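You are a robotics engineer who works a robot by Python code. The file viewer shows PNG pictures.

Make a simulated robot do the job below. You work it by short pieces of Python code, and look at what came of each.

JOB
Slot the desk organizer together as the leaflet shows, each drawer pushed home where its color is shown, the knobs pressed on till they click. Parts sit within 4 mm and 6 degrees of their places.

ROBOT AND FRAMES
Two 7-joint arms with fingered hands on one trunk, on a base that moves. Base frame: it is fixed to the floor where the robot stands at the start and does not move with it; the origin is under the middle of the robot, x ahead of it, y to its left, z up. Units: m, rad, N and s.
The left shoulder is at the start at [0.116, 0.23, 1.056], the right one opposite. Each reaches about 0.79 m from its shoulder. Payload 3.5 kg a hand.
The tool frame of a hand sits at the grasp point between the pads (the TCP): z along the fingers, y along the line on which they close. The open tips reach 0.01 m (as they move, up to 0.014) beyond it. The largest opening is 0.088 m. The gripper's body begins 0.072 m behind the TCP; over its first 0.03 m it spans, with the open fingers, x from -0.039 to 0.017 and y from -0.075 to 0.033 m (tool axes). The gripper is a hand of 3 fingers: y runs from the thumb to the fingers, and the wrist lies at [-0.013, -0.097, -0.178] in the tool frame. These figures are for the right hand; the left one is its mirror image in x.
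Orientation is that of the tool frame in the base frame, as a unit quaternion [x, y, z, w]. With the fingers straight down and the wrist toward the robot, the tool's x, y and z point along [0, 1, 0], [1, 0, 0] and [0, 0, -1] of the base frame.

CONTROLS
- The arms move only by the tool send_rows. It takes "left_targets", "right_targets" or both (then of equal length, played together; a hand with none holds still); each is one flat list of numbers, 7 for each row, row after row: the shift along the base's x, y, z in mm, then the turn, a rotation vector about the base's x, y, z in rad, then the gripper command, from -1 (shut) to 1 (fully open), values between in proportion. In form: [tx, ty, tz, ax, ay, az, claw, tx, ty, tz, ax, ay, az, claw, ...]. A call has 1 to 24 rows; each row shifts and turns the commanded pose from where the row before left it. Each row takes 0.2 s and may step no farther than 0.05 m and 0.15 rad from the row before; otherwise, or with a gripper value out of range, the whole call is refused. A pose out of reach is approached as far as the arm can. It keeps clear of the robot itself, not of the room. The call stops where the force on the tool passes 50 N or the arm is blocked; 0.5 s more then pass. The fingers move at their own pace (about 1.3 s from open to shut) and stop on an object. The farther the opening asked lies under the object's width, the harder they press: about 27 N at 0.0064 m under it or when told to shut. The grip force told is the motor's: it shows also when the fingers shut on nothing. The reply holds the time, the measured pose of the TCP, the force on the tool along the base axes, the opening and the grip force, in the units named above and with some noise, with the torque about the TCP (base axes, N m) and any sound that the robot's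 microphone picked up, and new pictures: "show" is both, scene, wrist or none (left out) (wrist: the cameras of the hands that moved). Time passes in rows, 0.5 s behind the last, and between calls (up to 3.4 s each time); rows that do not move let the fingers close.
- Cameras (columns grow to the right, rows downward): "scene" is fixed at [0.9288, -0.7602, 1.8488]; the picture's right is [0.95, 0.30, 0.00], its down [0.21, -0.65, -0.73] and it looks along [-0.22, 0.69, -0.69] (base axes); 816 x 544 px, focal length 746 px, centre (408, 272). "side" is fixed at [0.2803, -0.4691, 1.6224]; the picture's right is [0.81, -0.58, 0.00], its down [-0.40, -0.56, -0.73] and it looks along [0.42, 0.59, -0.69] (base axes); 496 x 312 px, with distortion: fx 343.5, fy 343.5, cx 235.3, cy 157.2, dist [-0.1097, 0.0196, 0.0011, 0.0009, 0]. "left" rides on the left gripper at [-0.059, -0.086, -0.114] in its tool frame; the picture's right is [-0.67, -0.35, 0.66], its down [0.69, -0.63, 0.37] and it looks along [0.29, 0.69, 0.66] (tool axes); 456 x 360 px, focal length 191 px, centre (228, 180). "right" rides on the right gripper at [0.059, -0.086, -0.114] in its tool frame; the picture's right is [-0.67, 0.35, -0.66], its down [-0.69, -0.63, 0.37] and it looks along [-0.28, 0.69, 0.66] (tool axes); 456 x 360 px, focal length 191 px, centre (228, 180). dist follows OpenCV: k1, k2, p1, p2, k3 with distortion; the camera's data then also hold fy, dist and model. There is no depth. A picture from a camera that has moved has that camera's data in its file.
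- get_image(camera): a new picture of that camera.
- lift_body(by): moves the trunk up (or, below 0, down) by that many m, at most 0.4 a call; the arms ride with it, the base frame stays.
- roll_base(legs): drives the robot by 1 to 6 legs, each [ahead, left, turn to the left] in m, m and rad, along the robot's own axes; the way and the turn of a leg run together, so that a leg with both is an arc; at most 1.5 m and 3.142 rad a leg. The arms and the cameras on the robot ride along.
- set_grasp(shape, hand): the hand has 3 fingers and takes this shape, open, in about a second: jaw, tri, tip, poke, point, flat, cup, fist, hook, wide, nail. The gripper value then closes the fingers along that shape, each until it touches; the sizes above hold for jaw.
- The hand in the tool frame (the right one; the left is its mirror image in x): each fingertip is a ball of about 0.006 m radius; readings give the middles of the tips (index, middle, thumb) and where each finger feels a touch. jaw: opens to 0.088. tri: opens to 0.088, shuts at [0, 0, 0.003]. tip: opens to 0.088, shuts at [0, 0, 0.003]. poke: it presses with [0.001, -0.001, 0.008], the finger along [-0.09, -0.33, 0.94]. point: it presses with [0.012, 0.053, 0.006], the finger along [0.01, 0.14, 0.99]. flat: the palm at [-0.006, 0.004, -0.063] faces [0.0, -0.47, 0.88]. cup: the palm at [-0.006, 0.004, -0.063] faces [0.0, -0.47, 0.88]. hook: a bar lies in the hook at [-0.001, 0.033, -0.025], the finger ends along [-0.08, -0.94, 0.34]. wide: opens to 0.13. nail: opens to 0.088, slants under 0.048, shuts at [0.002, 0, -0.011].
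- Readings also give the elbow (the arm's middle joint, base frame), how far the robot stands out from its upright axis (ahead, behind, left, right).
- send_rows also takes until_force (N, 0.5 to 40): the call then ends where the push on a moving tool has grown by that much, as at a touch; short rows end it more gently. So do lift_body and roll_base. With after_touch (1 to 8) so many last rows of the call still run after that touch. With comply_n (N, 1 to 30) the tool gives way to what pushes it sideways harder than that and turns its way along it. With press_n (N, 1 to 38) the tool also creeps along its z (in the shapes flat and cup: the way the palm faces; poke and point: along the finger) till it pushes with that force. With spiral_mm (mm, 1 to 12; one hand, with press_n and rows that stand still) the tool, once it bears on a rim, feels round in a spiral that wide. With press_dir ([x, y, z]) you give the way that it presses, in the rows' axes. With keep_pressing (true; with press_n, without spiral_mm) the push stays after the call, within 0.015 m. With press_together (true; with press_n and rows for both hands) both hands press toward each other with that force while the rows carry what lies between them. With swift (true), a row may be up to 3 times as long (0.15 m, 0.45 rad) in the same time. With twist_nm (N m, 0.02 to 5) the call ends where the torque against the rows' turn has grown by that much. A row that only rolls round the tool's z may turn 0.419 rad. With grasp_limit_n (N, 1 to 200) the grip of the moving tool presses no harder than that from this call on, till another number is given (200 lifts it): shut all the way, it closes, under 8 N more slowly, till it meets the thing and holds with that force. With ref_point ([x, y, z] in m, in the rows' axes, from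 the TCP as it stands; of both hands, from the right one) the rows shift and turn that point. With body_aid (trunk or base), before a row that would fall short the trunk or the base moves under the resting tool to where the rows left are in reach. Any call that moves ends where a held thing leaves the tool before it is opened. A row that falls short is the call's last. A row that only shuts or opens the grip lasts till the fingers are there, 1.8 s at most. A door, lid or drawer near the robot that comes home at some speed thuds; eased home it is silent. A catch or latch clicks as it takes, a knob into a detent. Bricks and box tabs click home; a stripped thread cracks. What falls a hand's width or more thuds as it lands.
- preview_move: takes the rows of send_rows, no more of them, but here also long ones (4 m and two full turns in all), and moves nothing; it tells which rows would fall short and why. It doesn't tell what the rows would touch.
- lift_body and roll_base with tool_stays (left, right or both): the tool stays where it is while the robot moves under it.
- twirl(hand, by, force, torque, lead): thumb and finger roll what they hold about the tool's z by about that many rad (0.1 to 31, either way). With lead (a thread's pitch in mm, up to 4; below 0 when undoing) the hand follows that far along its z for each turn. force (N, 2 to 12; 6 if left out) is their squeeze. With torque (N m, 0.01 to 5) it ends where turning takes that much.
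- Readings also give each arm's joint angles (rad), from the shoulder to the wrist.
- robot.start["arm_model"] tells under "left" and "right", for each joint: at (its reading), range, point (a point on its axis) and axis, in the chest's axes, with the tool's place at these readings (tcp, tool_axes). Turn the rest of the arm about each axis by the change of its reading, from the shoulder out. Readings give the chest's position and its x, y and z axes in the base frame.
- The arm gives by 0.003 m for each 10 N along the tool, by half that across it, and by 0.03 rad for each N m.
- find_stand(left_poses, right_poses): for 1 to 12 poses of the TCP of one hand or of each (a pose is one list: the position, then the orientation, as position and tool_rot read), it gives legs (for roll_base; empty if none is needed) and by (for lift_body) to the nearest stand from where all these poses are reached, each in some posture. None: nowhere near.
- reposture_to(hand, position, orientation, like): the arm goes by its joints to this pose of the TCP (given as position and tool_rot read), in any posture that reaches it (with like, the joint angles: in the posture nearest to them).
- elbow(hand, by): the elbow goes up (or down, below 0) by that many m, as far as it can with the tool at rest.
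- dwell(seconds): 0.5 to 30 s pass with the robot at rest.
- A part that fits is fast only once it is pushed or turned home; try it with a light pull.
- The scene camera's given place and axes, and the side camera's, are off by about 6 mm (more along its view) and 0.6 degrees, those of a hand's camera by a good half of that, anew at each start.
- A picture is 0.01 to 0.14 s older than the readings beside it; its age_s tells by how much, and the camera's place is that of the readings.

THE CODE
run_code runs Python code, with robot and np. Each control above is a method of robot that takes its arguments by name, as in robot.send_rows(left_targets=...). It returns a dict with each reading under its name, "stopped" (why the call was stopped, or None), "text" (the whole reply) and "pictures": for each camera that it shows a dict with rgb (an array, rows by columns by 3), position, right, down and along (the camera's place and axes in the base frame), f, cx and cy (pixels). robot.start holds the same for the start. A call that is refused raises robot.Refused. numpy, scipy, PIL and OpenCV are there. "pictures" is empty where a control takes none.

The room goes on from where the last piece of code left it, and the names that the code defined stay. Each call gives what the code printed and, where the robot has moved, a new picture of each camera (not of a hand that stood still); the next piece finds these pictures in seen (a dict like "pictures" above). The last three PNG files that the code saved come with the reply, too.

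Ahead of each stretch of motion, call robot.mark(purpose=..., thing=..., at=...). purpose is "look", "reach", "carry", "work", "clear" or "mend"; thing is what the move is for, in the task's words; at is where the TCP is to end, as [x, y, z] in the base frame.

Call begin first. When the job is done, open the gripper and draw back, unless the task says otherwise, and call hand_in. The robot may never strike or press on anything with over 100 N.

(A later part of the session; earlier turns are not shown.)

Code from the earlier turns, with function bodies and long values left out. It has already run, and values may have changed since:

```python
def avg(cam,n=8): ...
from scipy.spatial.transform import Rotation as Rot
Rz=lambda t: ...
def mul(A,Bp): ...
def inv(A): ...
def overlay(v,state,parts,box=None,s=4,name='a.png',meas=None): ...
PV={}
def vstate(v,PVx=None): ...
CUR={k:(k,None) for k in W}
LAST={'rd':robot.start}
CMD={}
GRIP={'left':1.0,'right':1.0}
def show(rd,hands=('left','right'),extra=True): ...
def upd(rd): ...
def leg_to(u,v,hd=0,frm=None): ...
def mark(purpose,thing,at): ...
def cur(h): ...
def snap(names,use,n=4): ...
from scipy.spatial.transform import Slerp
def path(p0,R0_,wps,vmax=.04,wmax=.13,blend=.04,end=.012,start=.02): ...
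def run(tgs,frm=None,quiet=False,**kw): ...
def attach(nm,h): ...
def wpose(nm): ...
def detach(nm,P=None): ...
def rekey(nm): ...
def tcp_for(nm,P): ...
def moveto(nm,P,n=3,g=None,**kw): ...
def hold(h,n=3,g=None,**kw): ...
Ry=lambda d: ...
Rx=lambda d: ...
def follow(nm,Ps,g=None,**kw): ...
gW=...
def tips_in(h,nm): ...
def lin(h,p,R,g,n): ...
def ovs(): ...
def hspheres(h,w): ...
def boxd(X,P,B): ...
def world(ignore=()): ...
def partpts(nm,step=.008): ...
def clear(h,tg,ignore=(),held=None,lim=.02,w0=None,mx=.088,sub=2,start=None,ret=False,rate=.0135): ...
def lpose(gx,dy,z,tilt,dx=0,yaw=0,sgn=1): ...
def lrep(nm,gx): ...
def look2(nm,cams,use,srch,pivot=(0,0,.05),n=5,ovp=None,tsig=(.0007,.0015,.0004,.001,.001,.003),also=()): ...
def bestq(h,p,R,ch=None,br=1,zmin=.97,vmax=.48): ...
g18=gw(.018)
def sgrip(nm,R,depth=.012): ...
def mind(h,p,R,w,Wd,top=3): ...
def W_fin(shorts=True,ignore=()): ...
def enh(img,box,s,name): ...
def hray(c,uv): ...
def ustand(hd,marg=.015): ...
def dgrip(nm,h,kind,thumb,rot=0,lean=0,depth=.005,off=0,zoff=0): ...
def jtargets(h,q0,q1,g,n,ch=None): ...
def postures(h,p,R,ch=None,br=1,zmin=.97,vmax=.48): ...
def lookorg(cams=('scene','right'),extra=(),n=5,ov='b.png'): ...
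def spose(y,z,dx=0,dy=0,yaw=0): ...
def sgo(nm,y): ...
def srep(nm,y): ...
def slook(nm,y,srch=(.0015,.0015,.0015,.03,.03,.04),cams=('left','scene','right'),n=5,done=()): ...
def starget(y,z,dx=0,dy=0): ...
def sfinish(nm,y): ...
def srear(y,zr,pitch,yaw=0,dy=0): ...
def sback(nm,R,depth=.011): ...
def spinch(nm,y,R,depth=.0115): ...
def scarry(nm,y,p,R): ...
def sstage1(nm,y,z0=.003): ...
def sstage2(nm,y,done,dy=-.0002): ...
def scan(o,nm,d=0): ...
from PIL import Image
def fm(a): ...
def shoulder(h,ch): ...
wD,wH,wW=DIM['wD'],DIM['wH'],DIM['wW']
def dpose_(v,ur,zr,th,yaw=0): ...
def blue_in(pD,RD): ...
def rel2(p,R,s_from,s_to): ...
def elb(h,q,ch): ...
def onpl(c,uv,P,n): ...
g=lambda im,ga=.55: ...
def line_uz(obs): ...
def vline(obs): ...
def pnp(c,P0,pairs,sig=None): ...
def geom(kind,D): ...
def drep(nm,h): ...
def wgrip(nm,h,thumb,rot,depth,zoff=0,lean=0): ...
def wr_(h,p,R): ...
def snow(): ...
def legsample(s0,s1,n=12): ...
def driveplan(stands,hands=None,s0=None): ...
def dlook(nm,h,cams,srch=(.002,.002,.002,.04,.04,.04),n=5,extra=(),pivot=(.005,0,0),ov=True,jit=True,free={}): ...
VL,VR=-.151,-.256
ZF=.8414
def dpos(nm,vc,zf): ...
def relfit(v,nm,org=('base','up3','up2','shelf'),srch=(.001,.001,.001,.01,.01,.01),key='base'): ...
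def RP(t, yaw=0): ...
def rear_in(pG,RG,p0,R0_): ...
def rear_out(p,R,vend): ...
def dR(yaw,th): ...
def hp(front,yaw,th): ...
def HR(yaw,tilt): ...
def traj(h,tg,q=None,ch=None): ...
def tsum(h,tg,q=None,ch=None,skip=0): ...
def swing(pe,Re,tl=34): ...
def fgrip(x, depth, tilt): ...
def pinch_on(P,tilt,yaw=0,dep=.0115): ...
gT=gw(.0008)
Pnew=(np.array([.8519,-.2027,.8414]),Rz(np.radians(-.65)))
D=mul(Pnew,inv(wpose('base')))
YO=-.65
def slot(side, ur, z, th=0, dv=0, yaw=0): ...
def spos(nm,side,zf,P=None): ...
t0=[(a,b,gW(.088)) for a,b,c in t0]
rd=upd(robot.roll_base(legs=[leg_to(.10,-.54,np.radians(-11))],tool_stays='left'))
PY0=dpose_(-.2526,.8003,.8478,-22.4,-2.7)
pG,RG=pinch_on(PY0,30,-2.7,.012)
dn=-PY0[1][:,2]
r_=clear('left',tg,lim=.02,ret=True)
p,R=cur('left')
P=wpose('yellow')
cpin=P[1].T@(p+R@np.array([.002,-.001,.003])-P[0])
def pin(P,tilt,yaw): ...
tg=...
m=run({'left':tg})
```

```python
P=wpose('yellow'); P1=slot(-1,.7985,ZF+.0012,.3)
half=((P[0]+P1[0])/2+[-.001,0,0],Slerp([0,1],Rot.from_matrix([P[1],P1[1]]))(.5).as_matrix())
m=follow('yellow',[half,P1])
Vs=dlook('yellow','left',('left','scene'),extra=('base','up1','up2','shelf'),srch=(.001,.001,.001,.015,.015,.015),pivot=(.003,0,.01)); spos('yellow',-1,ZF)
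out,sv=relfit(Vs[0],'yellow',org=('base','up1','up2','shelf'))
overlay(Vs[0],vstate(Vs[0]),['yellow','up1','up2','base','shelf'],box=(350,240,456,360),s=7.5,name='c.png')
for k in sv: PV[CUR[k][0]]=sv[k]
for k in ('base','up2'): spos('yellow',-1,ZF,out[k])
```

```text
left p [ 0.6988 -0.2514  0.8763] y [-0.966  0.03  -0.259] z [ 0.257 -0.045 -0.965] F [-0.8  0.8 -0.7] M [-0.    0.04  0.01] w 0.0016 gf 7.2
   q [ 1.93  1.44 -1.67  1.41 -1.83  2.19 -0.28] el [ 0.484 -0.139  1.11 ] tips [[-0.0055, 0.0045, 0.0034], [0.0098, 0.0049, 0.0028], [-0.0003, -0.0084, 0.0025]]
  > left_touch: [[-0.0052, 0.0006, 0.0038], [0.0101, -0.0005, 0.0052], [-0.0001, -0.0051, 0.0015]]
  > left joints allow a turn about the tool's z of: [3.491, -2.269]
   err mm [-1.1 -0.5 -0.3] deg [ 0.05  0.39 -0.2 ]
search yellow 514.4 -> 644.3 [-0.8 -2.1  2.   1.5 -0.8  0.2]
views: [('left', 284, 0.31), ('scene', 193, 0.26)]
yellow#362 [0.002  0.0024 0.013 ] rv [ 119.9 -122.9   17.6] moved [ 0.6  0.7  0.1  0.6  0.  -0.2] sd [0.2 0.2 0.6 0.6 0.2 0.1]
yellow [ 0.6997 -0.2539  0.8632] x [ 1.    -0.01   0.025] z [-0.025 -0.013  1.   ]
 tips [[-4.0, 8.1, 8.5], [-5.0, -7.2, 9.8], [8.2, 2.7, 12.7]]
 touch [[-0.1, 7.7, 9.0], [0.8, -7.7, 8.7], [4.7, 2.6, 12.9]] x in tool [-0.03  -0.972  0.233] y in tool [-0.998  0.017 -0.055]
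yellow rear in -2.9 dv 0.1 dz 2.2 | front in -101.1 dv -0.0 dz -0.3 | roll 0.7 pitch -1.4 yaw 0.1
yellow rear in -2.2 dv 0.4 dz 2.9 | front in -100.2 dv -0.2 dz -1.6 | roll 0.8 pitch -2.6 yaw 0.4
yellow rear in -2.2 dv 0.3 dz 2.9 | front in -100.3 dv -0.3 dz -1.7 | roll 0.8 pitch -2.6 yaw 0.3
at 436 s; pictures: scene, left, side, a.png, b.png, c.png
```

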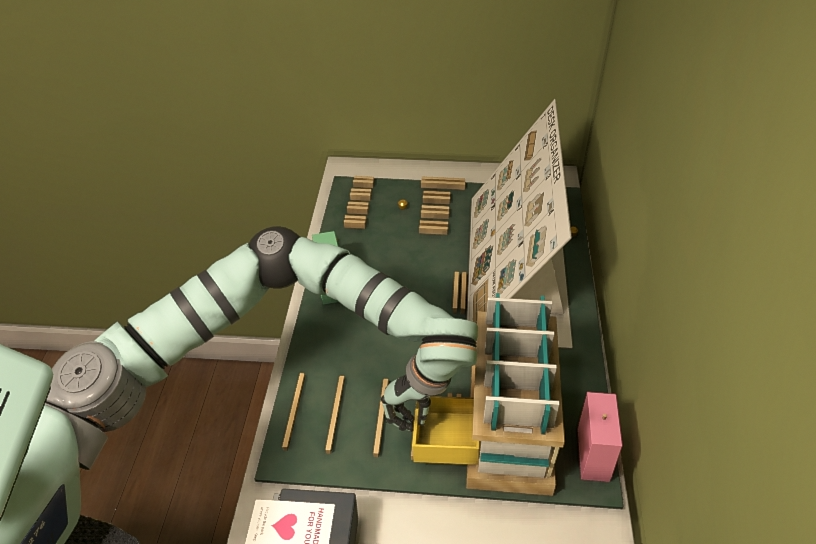

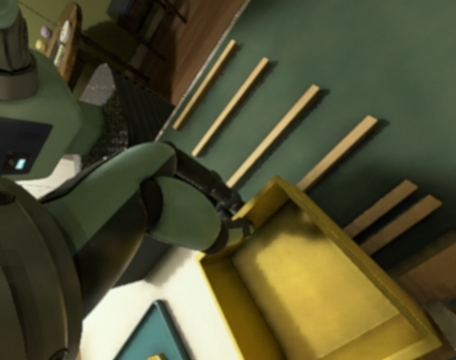

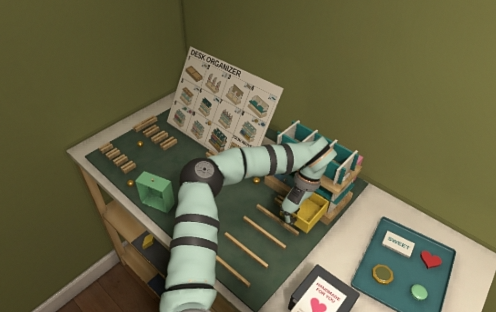

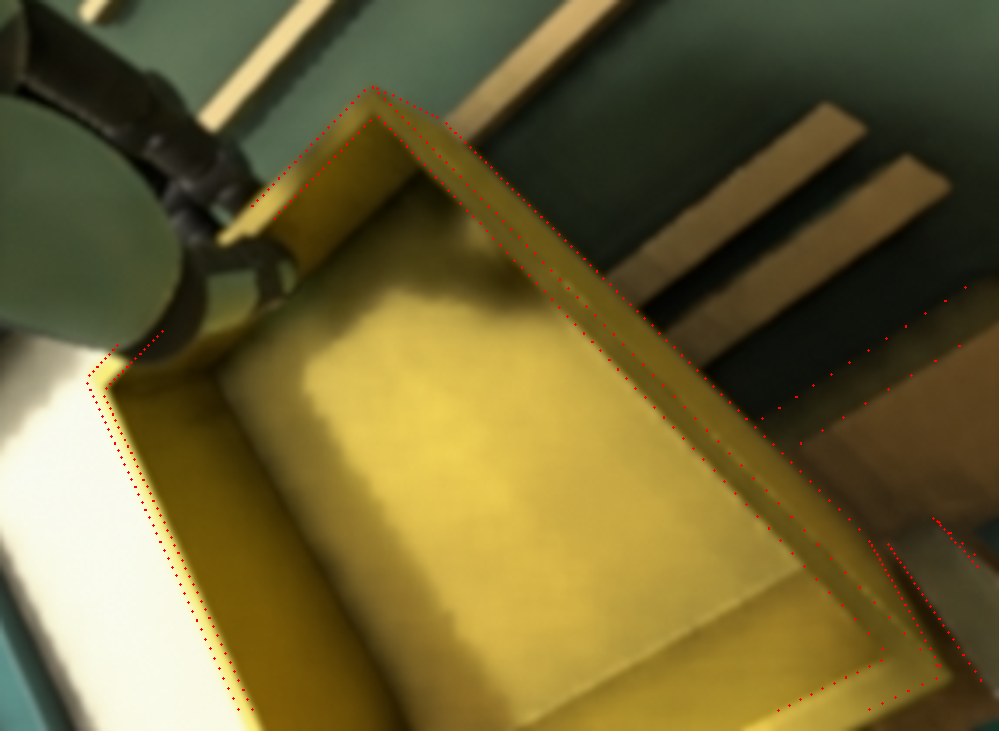

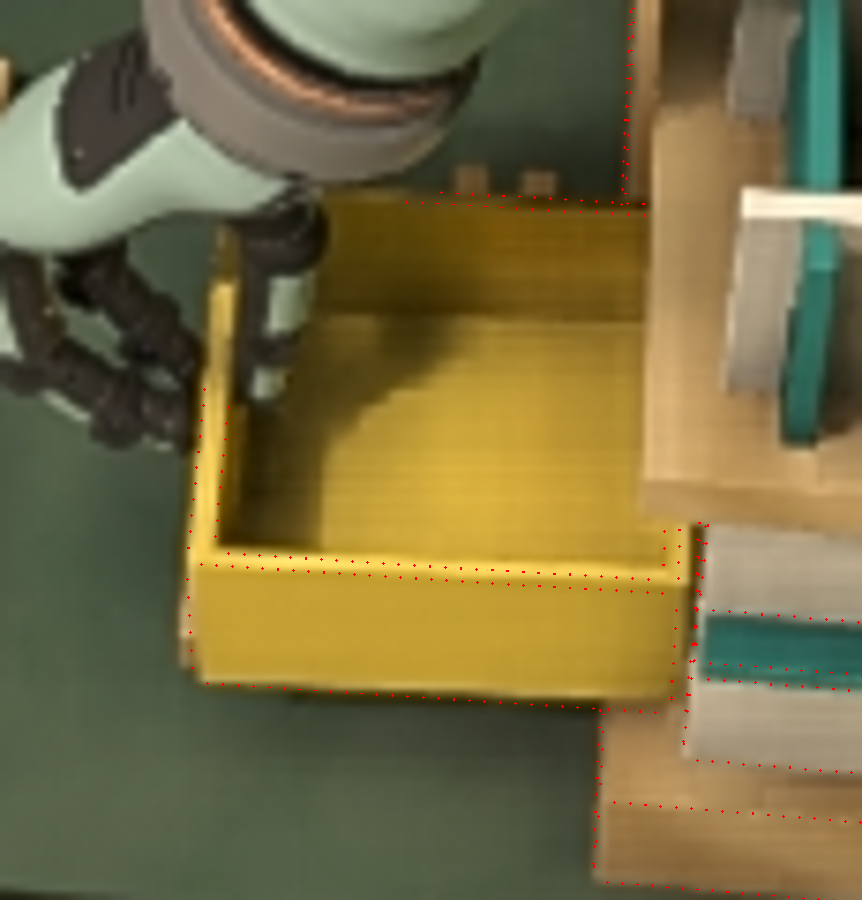

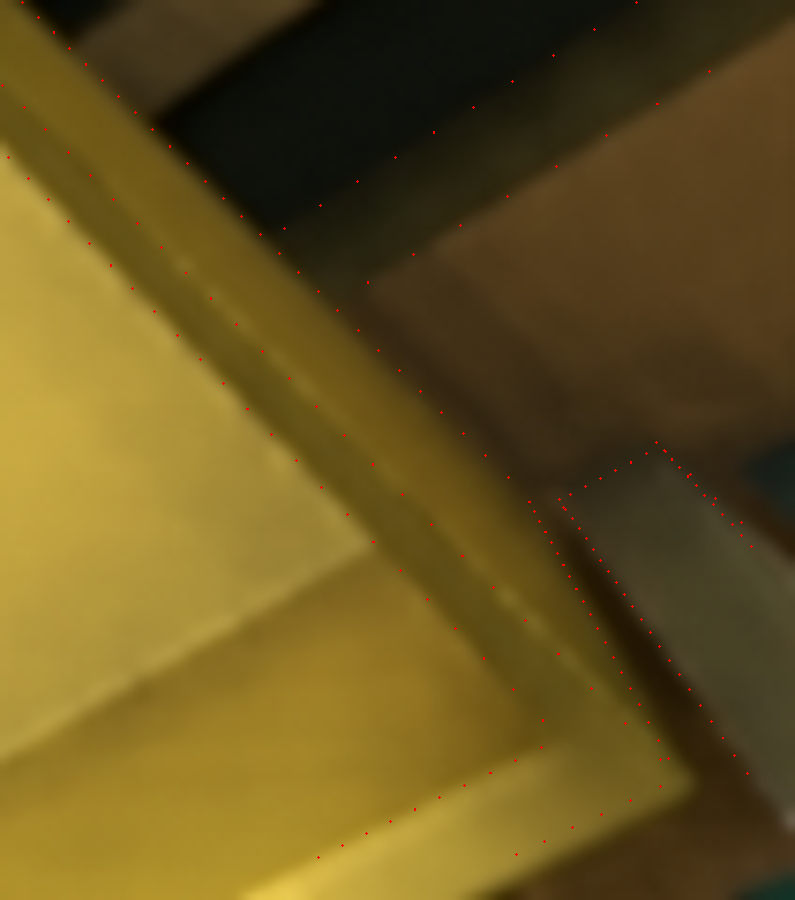

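```python
p,R=CMD['left']; ex=Pnew[1][:,0]; R2=Rx(-.5)@Ry(2.2)@R
tg=[(p+[0,0,-.0012],R2,gT)]+[(p+ex*d+[0,0,-.0012],R2,gT) for d in (.002,.005,.008,.012,.017)]
clear('left',tg,ignore=('yellow',))
m=run({'left':tg},until_force=2.5)
Vs=dlook('yellow','left',('left','scene'),extra=('base','up1','up2','shelf'),srch=(.001,.001,.001,.015,.02,.015),pivot=(.003,0,.01)); spos('yellow',-1,ZF)
```

```text
left clear: s3 2.2(cam@5), longA 11.9(cam@5), s2 17.0(wrist@5)
left p [ 0.718  -0.2516  0.8753] y [-0.974  0.024 -0.227] z [ 0.226 -0.052 -0.973] F [ 0.2 -0.5 -1. ] M [ 0.02 -0.    0.03] w 0.0018 gf 7.1
   q [ 1.94  1.35 -1.71  1.25 -1.84  2.25 -0.4 ] el [ 0.497 -0.158  1.103] tips [[-0.0055, 0.0045, 0.0034], [0.0087, 0.0041, 0.0034], [-0.0003, -0.0084, 0.0025]]
  > left_touch: [[-0.0047, 0.0013, 0.0039], [0.0086, 0.0001, 0.0036], [0.0005, -0.0057, 0.0009]]
  > left joints allow a turn about the tool's z of: [3.491, -2.269]
   err mm [ 1.1 -0.6 -0.1] deg [0.08 0.05 0.01]
search yellow 488.4 -> 548.0 [-0.3  1.1 -0.7  1.  -0.3 -0.2]
views: [('left', 272, 0.18), ('scene', 189, 0.25)]
yellow#363 [0.0021 0.0033 0.0138] rv [ 120.7 -125.    15.7] moved [ 0.2 -0.  -0.   0.1  0.  -0.1] sd [0.2 0.2 0.5 0.5 0.2 0.2]
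yellow [ 0.7178 -0.2543  0.8612] x [0.999 0.006 0.033] z [-0.033 -0.009  0.999]
 tips [[-2.8, 8.3, 9.5], [-3.0, -5.9, 10.4], [9.4, 2.8, 13.2]]
 touch [[0.4, 7.3, 9.7], [0.9, -5.9, 11.0], [6.4, 2.1, 14.3]] x in tool [-0.04  -0.98   0.193] y in tool [-0.998  0.029 -0.062]
yellow rear in 15.3 dv 1.3 dz 1.0 | front in -82.8 dv -0.4 dz -2.2 | roll 0.5 pitch -1.9 yaw 1.0
at 438 s; pictures: scene, left, side, a.png, b.png
```

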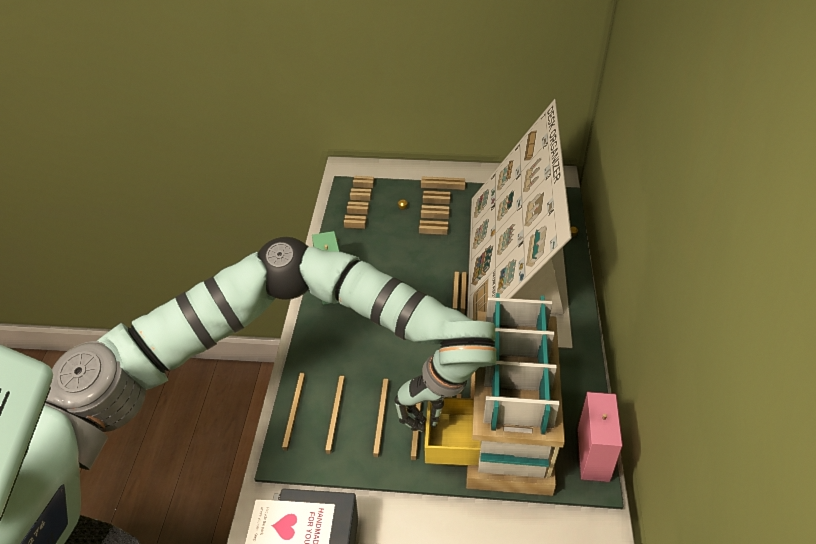

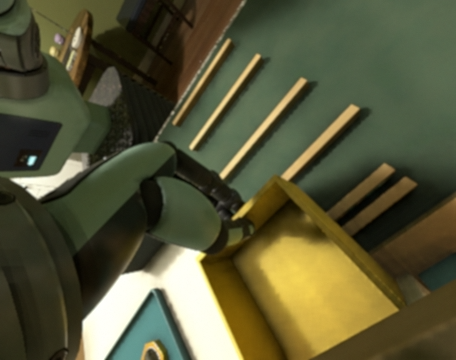

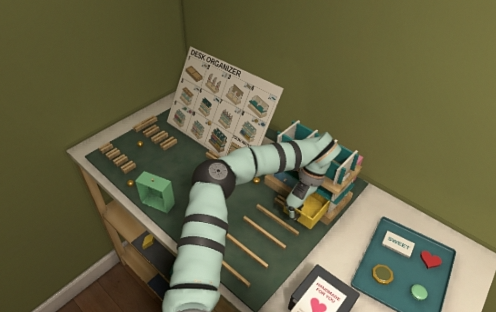

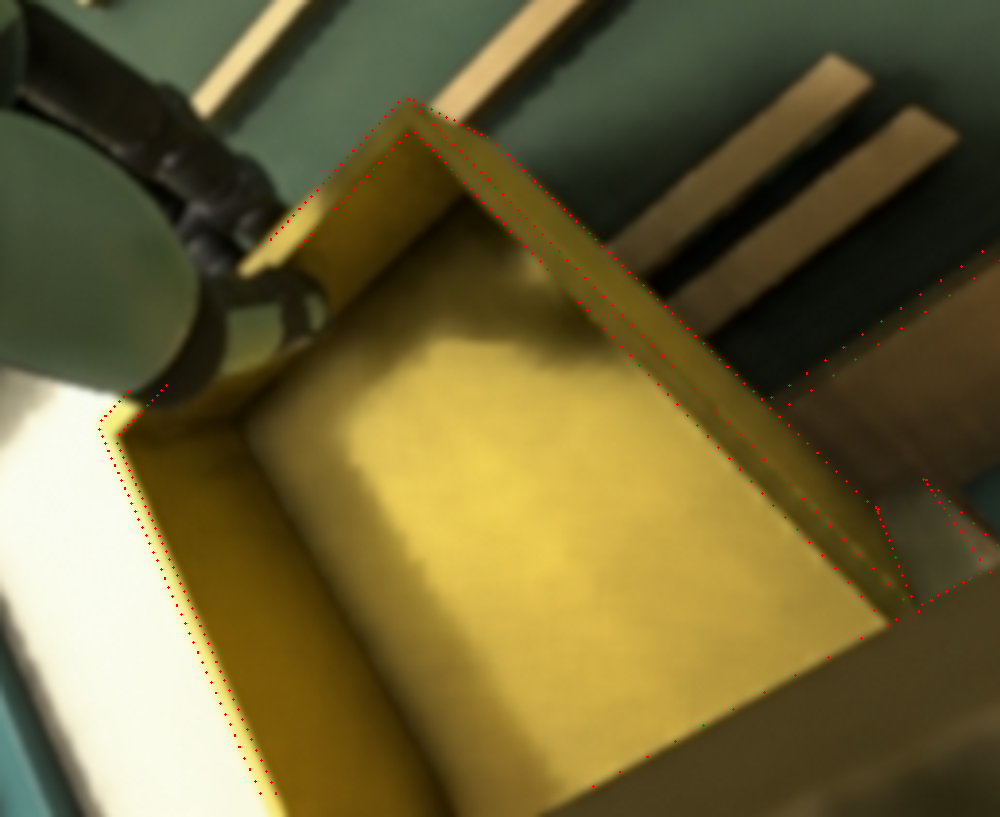

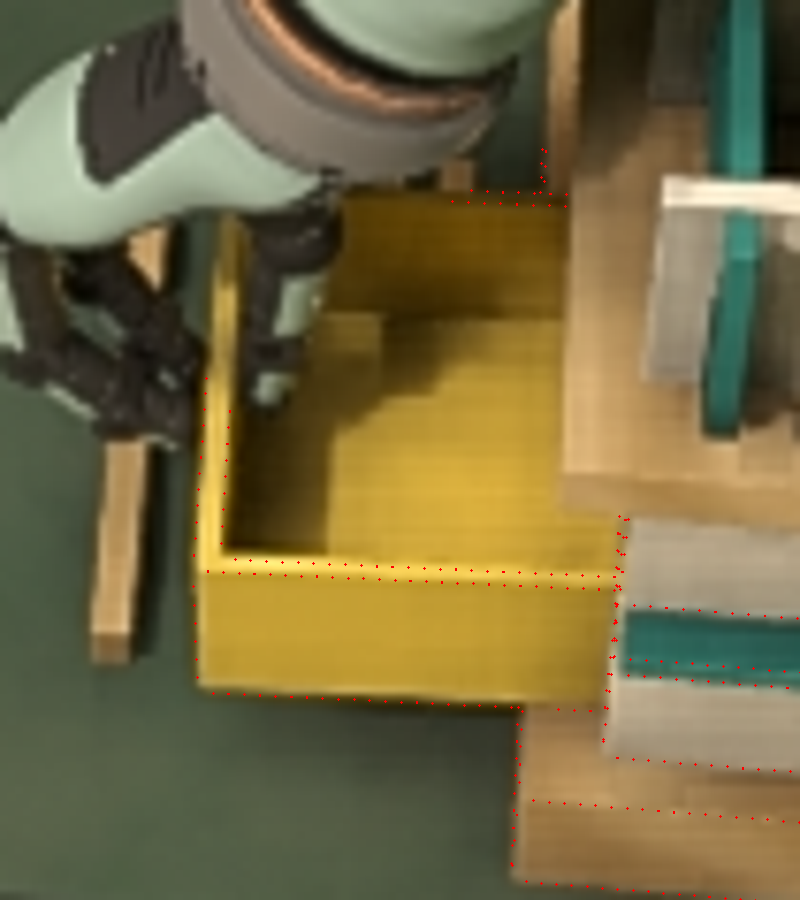

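```python
p,R=CMD['left']; c0=np.array([.002,-.001,.003]); cw=p+R@c0
def pv(d,dz,a): Rn=Ry(-a)@R; return (cw+ex*d+[0,0,dz]-Rn@c0,Rn,gT)
tg=[pv(.002,.0005,3),pv(.007,.001,6),pv(.013,.0015,9),pv(.02,.002,12),pv(.028,.002,15)]
r_=clear('left',tg,ignore=('yellow',),ret=True); print(r_); assert min(v[0] for v in r_.values())>.002
m=run({'left':tg},until_force=3)
detach('yellow',slot(-1,.846,ZF))
Vs=dlook('yellow','left',('left','scene'),extra=('base','up1','up2','shelf'),srch=(.001,.001,.001,.015,.02,.015),pivot=(.003,0,.01)); spos('yellow',-1,ZF)
```

```text
{'longA': (np.float64(0.014088049298083712), 'cam', 0), 's2': (np.float64(0.019920657362699608), 'wrist', 0), 's3': (np.float64(0.004436257750852893), 'cam', 0)}
left p [ 0.7443 -0.2512  0.8789] y [-0.88   0.023 -0.475] z [ 0.473 -0.064 -0.879] F [ 0.2 -0.7 -1.5] M [-0.02  0.14 -0.03] w 0.0027 gf 6.9
   q [ 1.87  1.45 -1.56  1.42 -1.83  1.95 -0.16] el [ 0.482 -0.136  1.1  ] tips [[-0.0055, 0.0045, 0.0034], [0.0086, 0.0049, 0.0036], [0.0001, -0.0111, 0.0029]]
  > left_touch: [[-0.005, 0.0014, 0.0055], [0.0062, 0.002, 0.008], [0.0, -0.008, -0.0027]]
  > left joints allow a turn about the tool's z of: [2.094, -2.269]
   err mm [0.  0.2 2. ] deg [-0.54 -0.15 -0.22]
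search yellow 357.0 -> 403.3 [-1.4 -0.1  0.4  0.7 -0.5  1. ]
views: [('left', 281, 0.21), ('scene', 182, 0.26)]
yellow#365 [ 0.7445 -0.2541  0.8635] rv [ 1.  -1.1  0.8] moved [-0.3  0.  -0.4  0.3 -0.5  0.4] sd [0.3 0.4 0.6 0.3 0.7 0.2]
yellow [ 0.7445 -0.2541  0.8635] x [1.    0.014 0.018] z [-0.018 -0.017  1.   ]
 tips [[-2.0, 8.5, 10.0], [-3.2, -5.5, 10.5], [11.2, 2.5, 17.9]]
 touch [[1.6, 7.7, 9.6], [1.5, -3.6, 7.8], [5.9, 3.2, 21.4]] x in tool [-0.063 -0.888  0.456] y in tool [-0.996  0.028 -0.085]
yellow rear in 41.7 dv 2.8 dz 1.8 | front in -56.4 dv 0.4 dz -0.0 | roll 1.0 pitch -1.1 yaw 1.4
at 440 s; pictures: scene, left, side, a.png, b.png
```

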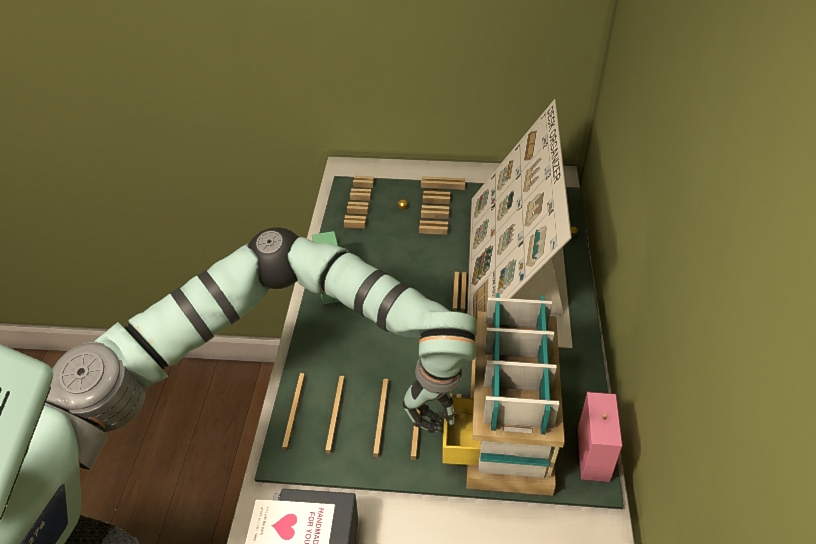

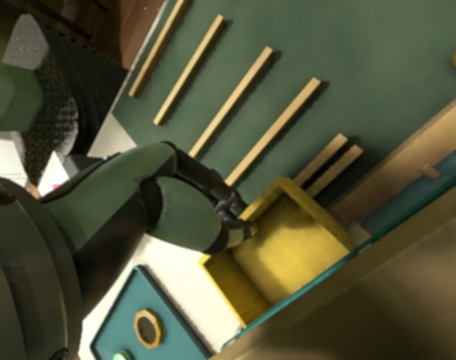

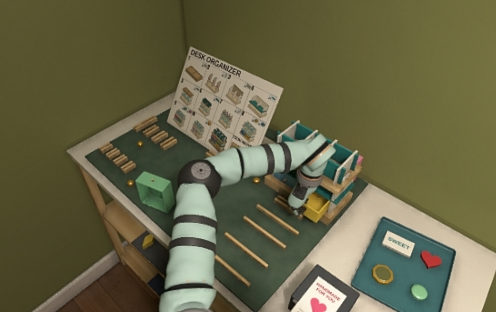

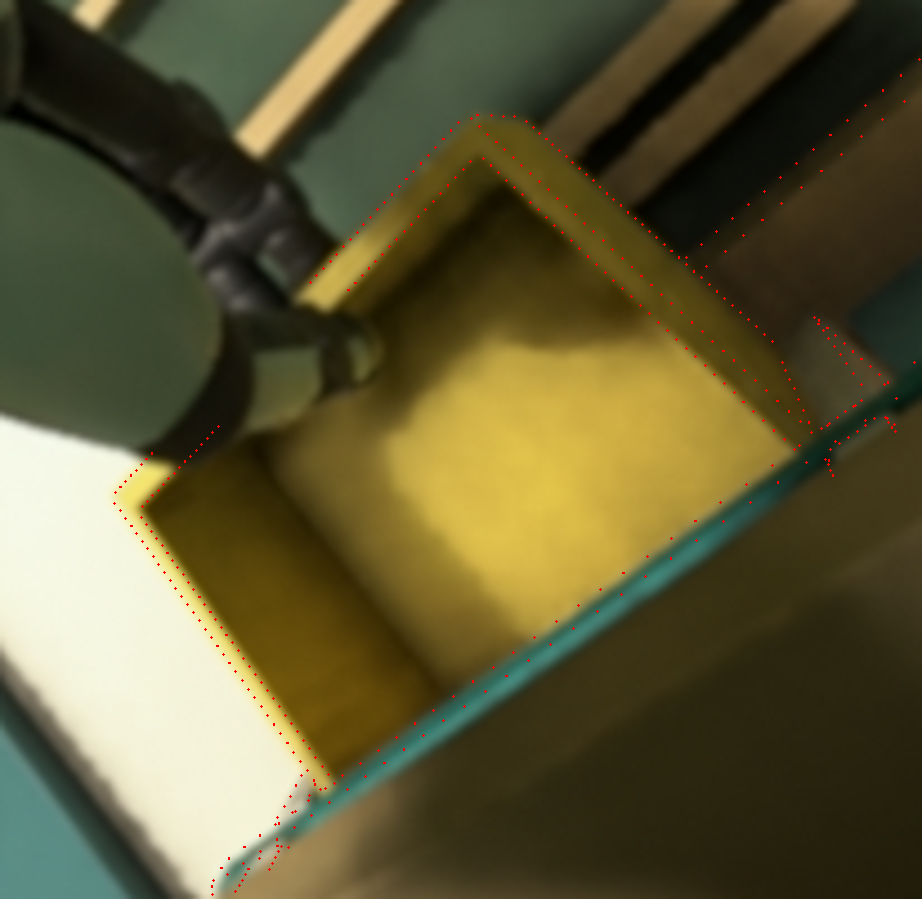

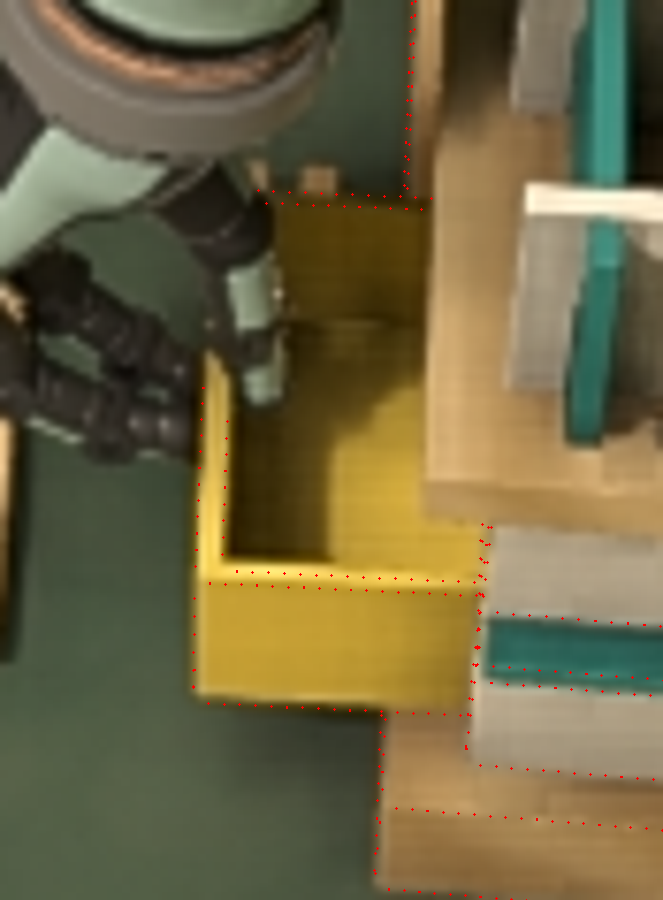

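```python
import inspect
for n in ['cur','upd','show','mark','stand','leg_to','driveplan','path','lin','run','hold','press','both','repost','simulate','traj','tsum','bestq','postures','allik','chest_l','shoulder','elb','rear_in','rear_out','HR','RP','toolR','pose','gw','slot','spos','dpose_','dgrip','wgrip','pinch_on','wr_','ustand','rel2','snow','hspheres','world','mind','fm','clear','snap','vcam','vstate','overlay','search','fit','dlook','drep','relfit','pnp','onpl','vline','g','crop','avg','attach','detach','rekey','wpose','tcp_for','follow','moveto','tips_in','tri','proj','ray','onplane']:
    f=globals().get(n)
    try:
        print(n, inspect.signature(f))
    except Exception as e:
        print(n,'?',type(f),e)
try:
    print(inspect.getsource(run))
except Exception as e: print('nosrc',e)
print(cur('left'))
print(CMD, GRIP)
```

```text
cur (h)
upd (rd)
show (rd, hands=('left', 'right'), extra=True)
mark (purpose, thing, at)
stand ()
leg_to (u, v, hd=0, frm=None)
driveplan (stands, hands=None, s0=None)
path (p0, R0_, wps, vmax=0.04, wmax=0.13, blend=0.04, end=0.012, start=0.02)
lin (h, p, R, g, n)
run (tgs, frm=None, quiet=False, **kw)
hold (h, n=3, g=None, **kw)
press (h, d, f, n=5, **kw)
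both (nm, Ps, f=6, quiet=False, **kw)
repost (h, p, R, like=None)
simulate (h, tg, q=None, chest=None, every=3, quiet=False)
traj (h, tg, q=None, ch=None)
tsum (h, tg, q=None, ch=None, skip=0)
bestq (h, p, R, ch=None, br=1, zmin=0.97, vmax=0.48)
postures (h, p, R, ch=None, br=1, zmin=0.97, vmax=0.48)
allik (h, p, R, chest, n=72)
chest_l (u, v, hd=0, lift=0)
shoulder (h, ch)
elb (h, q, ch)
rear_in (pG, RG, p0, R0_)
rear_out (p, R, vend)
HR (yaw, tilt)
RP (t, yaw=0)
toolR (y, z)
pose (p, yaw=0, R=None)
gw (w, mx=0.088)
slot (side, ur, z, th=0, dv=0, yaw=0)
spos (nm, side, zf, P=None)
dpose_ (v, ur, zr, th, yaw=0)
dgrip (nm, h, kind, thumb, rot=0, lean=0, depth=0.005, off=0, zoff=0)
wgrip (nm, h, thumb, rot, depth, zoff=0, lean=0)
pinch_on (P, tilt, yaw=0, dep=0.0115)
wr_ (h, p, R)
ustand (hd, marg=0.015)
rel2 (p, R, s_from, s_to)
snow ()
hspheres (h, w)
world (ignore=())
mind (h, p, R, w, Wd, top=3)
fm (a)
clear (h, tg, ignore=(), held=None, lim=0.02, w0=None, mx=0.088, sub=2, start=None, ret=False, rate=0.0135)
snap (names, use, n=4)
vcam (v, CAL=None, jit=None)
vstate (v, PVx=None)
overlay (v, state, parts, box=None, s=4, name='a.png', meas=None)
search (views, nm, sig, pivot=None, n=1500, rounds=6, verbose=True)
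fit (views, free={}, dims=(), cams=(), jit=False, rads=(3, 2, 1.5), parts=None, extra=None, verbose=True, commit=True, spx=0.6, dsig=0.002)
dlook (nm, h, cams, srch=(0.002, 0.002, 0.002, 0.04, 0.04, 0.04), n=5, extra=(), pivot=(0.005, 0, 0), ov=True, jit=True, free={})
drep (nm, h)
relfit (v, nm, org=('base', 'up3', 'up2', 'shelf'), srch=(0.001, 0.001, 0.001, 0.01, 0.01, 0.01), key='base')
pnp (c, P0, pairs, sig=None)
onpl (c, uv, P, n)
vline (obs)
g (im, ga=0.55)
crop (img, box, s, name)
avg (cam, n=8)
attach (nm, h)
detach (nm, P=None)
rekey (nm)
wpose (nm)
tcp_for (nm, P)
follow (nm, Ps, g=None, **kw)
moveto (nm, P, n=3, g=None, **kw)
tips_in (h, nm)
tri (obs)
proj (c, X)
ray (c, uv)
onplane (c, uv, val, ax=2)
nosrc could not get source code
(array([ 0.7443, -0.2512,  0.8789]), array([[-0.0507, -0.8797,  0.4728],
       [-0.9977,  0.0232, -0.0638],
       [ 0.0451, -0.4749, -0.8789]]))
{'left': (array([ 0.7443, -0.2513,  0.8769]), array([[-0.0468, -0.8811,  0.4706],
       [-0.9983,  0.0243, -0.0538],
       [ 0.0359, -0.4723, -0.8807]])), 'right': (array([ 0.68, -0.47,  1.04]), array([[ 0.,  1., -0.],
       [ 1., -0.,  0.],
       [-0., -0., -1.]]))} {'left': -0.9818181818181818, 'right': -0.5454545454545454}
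at 440 s; pictures: none, as the robot has not moved
```

```python
import dis,io
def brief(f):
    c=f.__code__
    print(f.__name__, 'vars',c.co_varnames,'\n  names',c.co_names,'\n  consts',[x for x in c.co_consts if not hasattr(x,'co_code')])
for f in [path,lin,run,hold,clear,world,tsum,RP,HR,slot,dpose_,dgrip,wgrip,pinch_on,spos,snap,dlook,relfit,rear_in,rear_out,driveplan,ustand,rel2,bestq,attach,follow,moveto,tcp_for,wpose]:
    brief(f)
print(RP(68)); print(HR(180,28))
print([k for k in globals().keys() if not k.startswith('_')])
```

```text
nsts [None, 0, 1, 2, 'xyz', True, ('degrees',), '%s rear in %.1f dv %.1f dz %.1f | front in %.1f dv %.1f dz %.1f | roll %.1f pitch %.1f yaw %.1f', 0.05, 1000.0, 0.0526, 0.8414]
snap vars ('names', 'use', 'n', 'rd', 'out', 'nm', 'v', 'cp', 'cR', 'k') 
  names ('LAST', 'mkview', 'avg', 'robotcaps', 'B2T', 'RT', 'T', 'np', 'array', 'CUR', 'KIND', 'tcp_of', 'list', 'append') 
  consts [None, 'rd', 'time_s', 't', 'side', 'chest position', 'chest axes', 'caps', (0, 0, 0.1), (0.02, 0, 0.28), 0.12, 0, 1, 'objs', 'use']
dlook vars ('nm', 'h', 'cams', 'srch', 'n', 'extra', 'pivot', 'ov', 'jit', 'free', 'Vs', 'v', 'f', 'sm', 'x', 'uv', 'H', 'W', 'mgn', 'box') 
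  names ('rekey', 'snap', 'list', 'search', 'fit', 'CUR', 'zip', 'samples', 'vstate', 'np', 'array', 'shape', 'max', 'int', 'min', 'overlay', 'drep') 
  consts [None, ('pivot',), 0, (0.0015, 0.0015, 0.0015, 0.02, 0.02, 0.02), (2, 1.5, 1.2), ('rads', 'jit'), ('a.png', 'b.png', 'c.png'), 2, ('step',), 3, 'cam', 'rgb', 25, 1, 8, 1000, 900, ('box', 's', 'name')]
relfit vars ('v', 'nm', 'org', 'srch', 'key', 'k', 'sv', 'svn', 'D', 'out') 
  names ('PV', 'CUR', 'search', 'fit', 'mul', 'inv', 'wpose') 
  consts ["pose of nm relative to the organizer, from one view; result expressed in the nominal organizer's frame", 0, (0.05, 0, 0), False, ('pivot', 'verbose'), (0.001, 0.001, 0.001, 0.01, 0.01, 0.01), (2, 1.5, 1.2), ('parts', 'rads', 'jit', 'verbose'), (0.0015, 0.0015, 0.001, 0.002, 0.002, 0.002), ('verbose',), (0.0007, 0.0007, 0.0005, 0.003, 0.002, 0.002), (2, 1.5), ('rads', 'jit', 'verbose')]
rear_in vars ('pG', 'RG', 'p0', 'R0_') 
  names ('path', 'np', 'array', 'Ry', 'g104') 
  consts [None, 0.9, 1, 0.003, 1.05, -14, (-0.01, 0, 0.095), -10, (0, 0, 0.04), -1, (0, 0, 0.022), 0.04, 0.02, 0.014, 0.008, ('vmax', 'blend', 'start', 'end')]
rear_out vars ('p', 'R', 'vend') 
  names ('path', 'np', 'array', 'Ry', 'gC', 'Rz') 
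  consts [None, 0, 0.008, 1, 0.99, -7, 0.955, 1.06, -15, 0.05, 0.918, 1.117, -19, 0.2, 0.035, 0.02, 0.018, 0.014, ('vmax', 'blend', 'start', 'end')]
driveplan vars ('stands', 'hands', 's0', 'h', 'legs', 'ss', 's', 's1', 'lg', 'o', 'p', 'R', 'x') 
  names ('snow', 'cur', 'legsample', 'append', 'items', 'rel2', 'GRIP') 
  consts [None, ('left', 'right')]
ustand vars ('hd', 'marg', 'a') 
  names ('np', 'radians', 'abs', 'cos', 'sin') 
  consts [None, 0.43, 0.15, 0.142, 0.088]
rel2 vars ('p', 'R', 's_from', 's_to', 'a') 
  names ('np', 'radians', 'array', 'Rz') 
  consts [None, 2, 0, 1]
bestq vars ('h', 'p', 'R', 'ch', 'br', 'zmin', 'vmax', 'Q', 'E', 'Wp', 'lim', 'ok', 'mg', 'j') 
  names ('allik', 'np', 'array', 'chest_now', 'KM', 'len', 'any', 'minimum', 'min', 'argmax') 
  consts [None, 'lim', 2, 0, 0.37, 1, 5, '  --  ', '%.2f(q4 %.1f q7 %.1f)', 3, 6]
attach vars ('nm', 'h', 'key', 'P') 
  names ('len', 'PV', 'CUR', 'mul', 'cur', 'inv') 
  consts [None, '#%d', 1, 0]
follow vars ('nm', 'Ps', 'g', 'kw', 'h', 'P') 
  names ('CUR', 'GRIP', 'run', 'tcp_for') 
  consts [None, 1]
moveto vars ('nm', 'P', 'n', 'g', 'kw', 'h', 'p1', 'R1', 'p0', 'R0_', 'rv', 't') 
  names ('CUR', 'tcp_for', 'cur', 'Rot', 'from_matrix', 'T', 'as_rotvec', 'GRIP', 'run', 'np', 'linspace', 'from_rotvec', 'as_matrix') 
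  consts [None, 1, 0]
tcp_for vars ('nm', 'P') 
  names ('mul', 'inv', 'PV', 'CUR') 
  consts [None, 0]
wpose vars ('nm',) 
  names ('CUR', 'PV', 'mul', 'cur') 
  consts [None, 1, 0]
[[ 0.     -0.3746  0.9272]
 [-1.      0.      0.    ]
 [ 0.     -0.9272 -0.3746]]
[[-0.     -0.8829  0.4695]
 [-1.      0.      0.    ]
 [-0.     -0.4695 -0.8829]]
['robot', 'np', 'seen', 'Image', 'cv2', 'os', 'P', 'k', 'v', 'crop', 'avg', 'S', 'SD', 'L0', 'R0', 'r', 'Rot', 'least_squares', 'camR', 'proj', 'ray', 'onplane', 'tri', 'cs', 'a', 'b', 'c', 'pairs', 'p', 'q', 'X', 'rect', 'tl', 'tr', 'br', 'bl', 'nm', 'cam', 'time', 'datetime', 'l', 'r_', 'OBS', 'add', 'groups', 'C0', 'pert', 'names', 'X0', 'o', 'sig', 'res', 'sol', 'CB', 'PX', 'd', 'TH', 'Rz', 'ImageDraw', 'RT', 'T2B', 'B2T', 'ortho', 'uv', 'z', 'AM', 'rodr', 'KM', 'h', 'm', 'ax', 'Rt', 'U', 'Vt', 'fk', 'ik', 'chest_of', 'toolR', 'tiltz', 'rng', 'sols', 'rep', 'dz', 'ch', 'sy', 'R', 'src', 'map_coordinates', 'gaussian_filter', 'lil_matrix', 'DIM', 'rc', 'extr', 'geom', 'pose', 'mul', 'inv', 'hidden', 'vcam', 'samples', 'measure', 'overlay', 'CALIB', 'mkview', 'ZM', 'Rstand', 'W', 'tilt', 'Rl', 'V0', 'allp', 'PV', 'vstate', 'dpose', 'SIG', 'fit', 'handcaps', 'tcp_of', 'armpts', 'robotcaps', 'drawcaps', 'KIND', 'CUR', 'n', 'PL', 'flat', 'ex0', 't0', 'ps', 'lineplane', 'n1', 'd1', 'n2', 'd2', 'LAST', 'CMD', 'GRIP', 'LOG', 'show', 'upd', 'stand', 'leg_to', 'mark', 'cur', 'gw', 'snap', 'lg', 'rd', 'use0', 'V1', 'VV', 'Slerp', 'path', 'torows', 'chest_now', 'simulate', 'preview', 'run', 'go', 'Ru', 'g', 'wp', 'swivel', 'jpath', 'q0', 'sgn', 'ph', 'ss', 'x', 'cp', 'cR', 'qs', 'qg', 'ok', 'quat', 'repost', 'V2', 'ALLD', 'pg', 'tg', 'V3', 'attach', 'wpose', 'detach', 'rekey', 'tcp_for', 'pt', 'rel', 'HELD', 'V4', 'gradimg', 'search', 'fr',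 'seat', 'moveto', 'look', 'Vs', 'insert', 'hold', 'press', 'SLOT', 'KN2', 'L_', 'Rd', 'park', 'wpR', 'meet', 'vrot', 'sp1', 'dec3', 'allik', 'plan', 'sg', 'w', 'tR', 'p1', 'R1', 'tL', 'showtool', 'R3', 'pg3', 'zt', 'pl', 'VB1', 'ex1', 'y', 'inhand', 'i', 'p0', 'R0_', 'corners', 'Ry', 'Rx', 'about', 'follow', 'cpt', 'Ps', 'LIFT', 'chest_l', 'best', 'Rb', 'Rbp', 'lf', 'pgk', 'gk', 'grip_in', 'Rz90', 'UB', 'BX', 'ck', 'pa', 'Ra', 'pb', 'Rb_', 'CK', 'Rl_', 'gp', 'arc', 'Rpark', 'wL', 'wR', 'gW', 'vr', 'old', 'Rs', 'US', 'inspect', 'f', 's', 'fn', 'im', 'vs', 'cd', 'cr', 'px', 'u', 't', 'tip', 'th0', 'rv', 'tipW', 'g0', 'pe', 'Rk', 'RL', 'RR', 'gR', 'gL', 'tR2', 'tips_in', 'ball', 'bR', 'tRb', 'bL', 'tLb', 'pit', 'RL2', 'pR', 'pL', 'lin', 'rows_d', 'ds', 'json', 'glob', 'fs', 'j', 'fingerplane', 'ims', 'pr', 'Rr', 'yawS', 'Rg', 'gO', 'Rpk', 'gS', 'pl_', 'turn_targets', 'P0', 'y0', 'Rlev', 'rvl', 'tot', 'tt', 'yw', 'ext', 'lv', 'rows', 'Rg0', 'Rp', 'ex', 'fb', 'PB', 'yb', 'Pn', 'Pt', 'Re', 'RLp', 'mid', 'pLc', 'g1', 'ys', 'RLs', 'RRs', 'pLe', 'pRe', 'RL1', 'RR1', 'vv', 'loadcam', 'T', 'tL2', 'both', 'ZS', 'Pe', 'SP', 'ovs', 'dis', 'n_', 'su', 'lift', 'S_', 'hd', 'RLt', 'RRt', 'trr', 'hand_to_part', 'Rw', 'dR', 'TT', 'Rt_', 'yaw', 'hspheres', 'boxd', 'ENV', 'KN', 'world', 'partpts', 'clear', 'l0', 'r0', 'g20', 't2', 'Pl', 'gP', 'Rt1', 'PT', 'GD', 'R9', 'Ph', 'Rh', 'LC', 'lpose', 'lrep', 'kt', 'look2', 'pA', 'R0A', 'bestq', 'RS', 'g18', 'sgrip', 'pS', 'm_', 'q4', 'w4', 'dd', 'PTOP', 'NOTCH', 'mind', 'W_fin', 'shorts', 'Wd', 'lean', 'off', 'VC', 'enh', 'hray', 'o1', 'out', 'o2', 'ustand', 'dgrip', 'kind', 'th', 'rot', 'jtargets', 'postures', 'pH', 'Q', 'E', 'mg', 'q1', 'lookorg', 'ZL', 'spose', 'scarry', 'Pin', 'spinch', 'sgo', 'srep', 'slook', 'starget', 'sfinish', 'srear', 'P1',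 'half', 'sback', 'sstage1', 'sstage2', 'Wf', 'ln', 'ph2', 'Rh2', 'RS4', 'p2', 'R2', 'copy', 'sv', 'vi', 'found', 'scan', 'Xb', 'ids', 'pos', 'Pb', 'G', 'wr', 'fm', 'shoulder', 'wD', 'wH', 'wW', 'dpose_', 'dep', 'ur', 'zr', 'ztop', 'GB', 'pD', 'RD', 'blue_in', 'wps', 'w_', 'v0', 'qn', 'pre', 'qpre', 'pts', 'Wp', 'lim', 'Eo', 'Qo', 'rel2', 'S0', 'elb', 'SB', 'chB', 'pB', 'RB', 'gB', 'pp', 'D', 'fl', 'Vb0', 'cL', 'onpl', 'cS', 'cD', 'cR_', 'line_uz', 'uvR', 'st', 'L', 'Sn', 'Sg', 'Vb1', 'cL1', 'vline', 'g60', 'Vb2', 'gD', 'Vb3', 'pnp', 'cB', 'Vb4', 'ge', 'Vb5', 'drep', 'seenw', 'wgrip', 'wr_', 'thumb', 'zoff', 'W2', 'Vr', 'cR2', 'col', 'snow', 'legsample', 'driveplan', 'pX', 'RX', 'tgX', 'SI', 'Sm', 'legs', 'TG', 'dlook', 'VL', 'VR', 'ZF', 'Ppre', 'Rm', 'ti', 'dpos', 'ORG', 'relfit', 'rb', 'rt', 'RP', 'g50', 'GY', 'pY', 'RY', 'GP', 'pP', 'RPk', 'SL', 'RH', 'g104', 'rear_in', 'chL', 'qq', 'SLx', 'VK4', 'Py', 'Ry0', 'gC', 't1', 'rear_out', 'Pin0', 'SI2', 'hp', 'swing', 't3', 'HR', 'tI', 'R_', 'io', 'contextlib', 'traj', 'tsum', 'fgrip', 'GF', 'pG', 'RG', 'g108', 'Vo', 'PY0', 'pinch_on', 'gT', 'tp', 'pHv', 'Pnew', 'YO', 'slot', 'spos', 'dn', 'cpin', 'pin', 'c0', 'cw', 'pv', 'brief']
at 440 s; pictures: none, as the robot has not moved
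```

```python
L=avg('left',4); S=avg('scene',4)
print(type(L), L.keys() if hasattr(L,'keys') else None)
im=L['rgb'] if hasattr(L,'keys') else L
Image.fromarray(np.clip(im,0,255).astype('uint8')).resize((912,720),Image.LANCZOS).save('a.png')
im=S['rgb'] if hasattr(S,'keys') else S
Image.fromarray(np.clip(im,0,255).astype('uint8')).resize((1224,816),Image.LANCZOS).save('b.png')
spos('yellow',-1,ZF)
spos('blue',1,ZF)
print(LAST['rd']['text'])
```

```text
<class 'dict'> dict_keys(['position', 'right', 'down', 'along', 'f', 'cx', 'cy', 'age_s', 'rgb'])
yellow rear in 41.7 dv 2.8 dz 1.8 | front in -56.4 dv 0.4 dz -0.0 | roll 1.0 pitch -1.1 yaw 1.4
blue rear in 102.0 dv -0.0 dz -0.0 | front in 3.8 dv -0.0 dz -0.0 | roll 0.0 pitch 0.0 yaw 0.0
time_s: 439.6
left_position: [0.7799, -0.0937, 0.8789]
left_tool_rot: [0.74, -0.626, 0.176, -0.172]
left_ft_force: [0.3, -0.7, -1.5]
left_ft_torque: [-0.05, 0.13, -0.03]
left_grip_width: 0.0027
left_gripper_force: 6.9
left_shape: jaw
left_fingertips: [[-0.0055, 0.0045, 0.0034], [0.0086, 0.0049, 0.0036], [0.0001, -0.0111, 0.0029]]
left_touch: [[-0.005, 0.0014, 0.0055], [0.0062, 0.002, 0.008], [0.0, -0.008, -0.0027]]
left_joint angles: [1.873, 1.454, -1.564, 1.415, -1.829, 1.948, -0.159]
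left_elbow: [0.4999, -0.0344, 1.1003]
right_position: [0.7302, -0.7782, 1.0387]
right_tool_rot: [0.702, 0.712, -0.003, 0.003]
right_ft_force: [-0.9, 0.6, -0.7]
right_ft_torque: [-0.01, -0.01, 0.02]
right_grip_width: 0.0189
right_gripper_force: 0.0
right_shape: jaw
right_fingertips: [[0.005, 0.0162, 0.0029], [-0.0106, 0.015, 0.0033], [-0.0005, -0.0168, 0.0018]]
right_joint angles: [2.473, 1.688, -1.691, 2.077, -2.004, 1.552, -2.683]
right_elbow: [0.4349, -0.9922, 1.162]
left joints allow a turn about the tool's z of: [2.094, -2.269]
trunk travel left (down, up): [-0.112, 0.342]
robot x, y, heading: [0.2061, -0.5081, 0.016]
stands out: [0.632, 0.258, 0.542, 0.562]
chest position: [0.2734, -0.5071, 1.0228]
chest axes: [[0.9515, 0.015, -0.3072], [-0.0159, 0.9999, -0.0004], [0.3071, 0.0053, 0.9517]]
at 440 s; pictures: a.png, b.png
```

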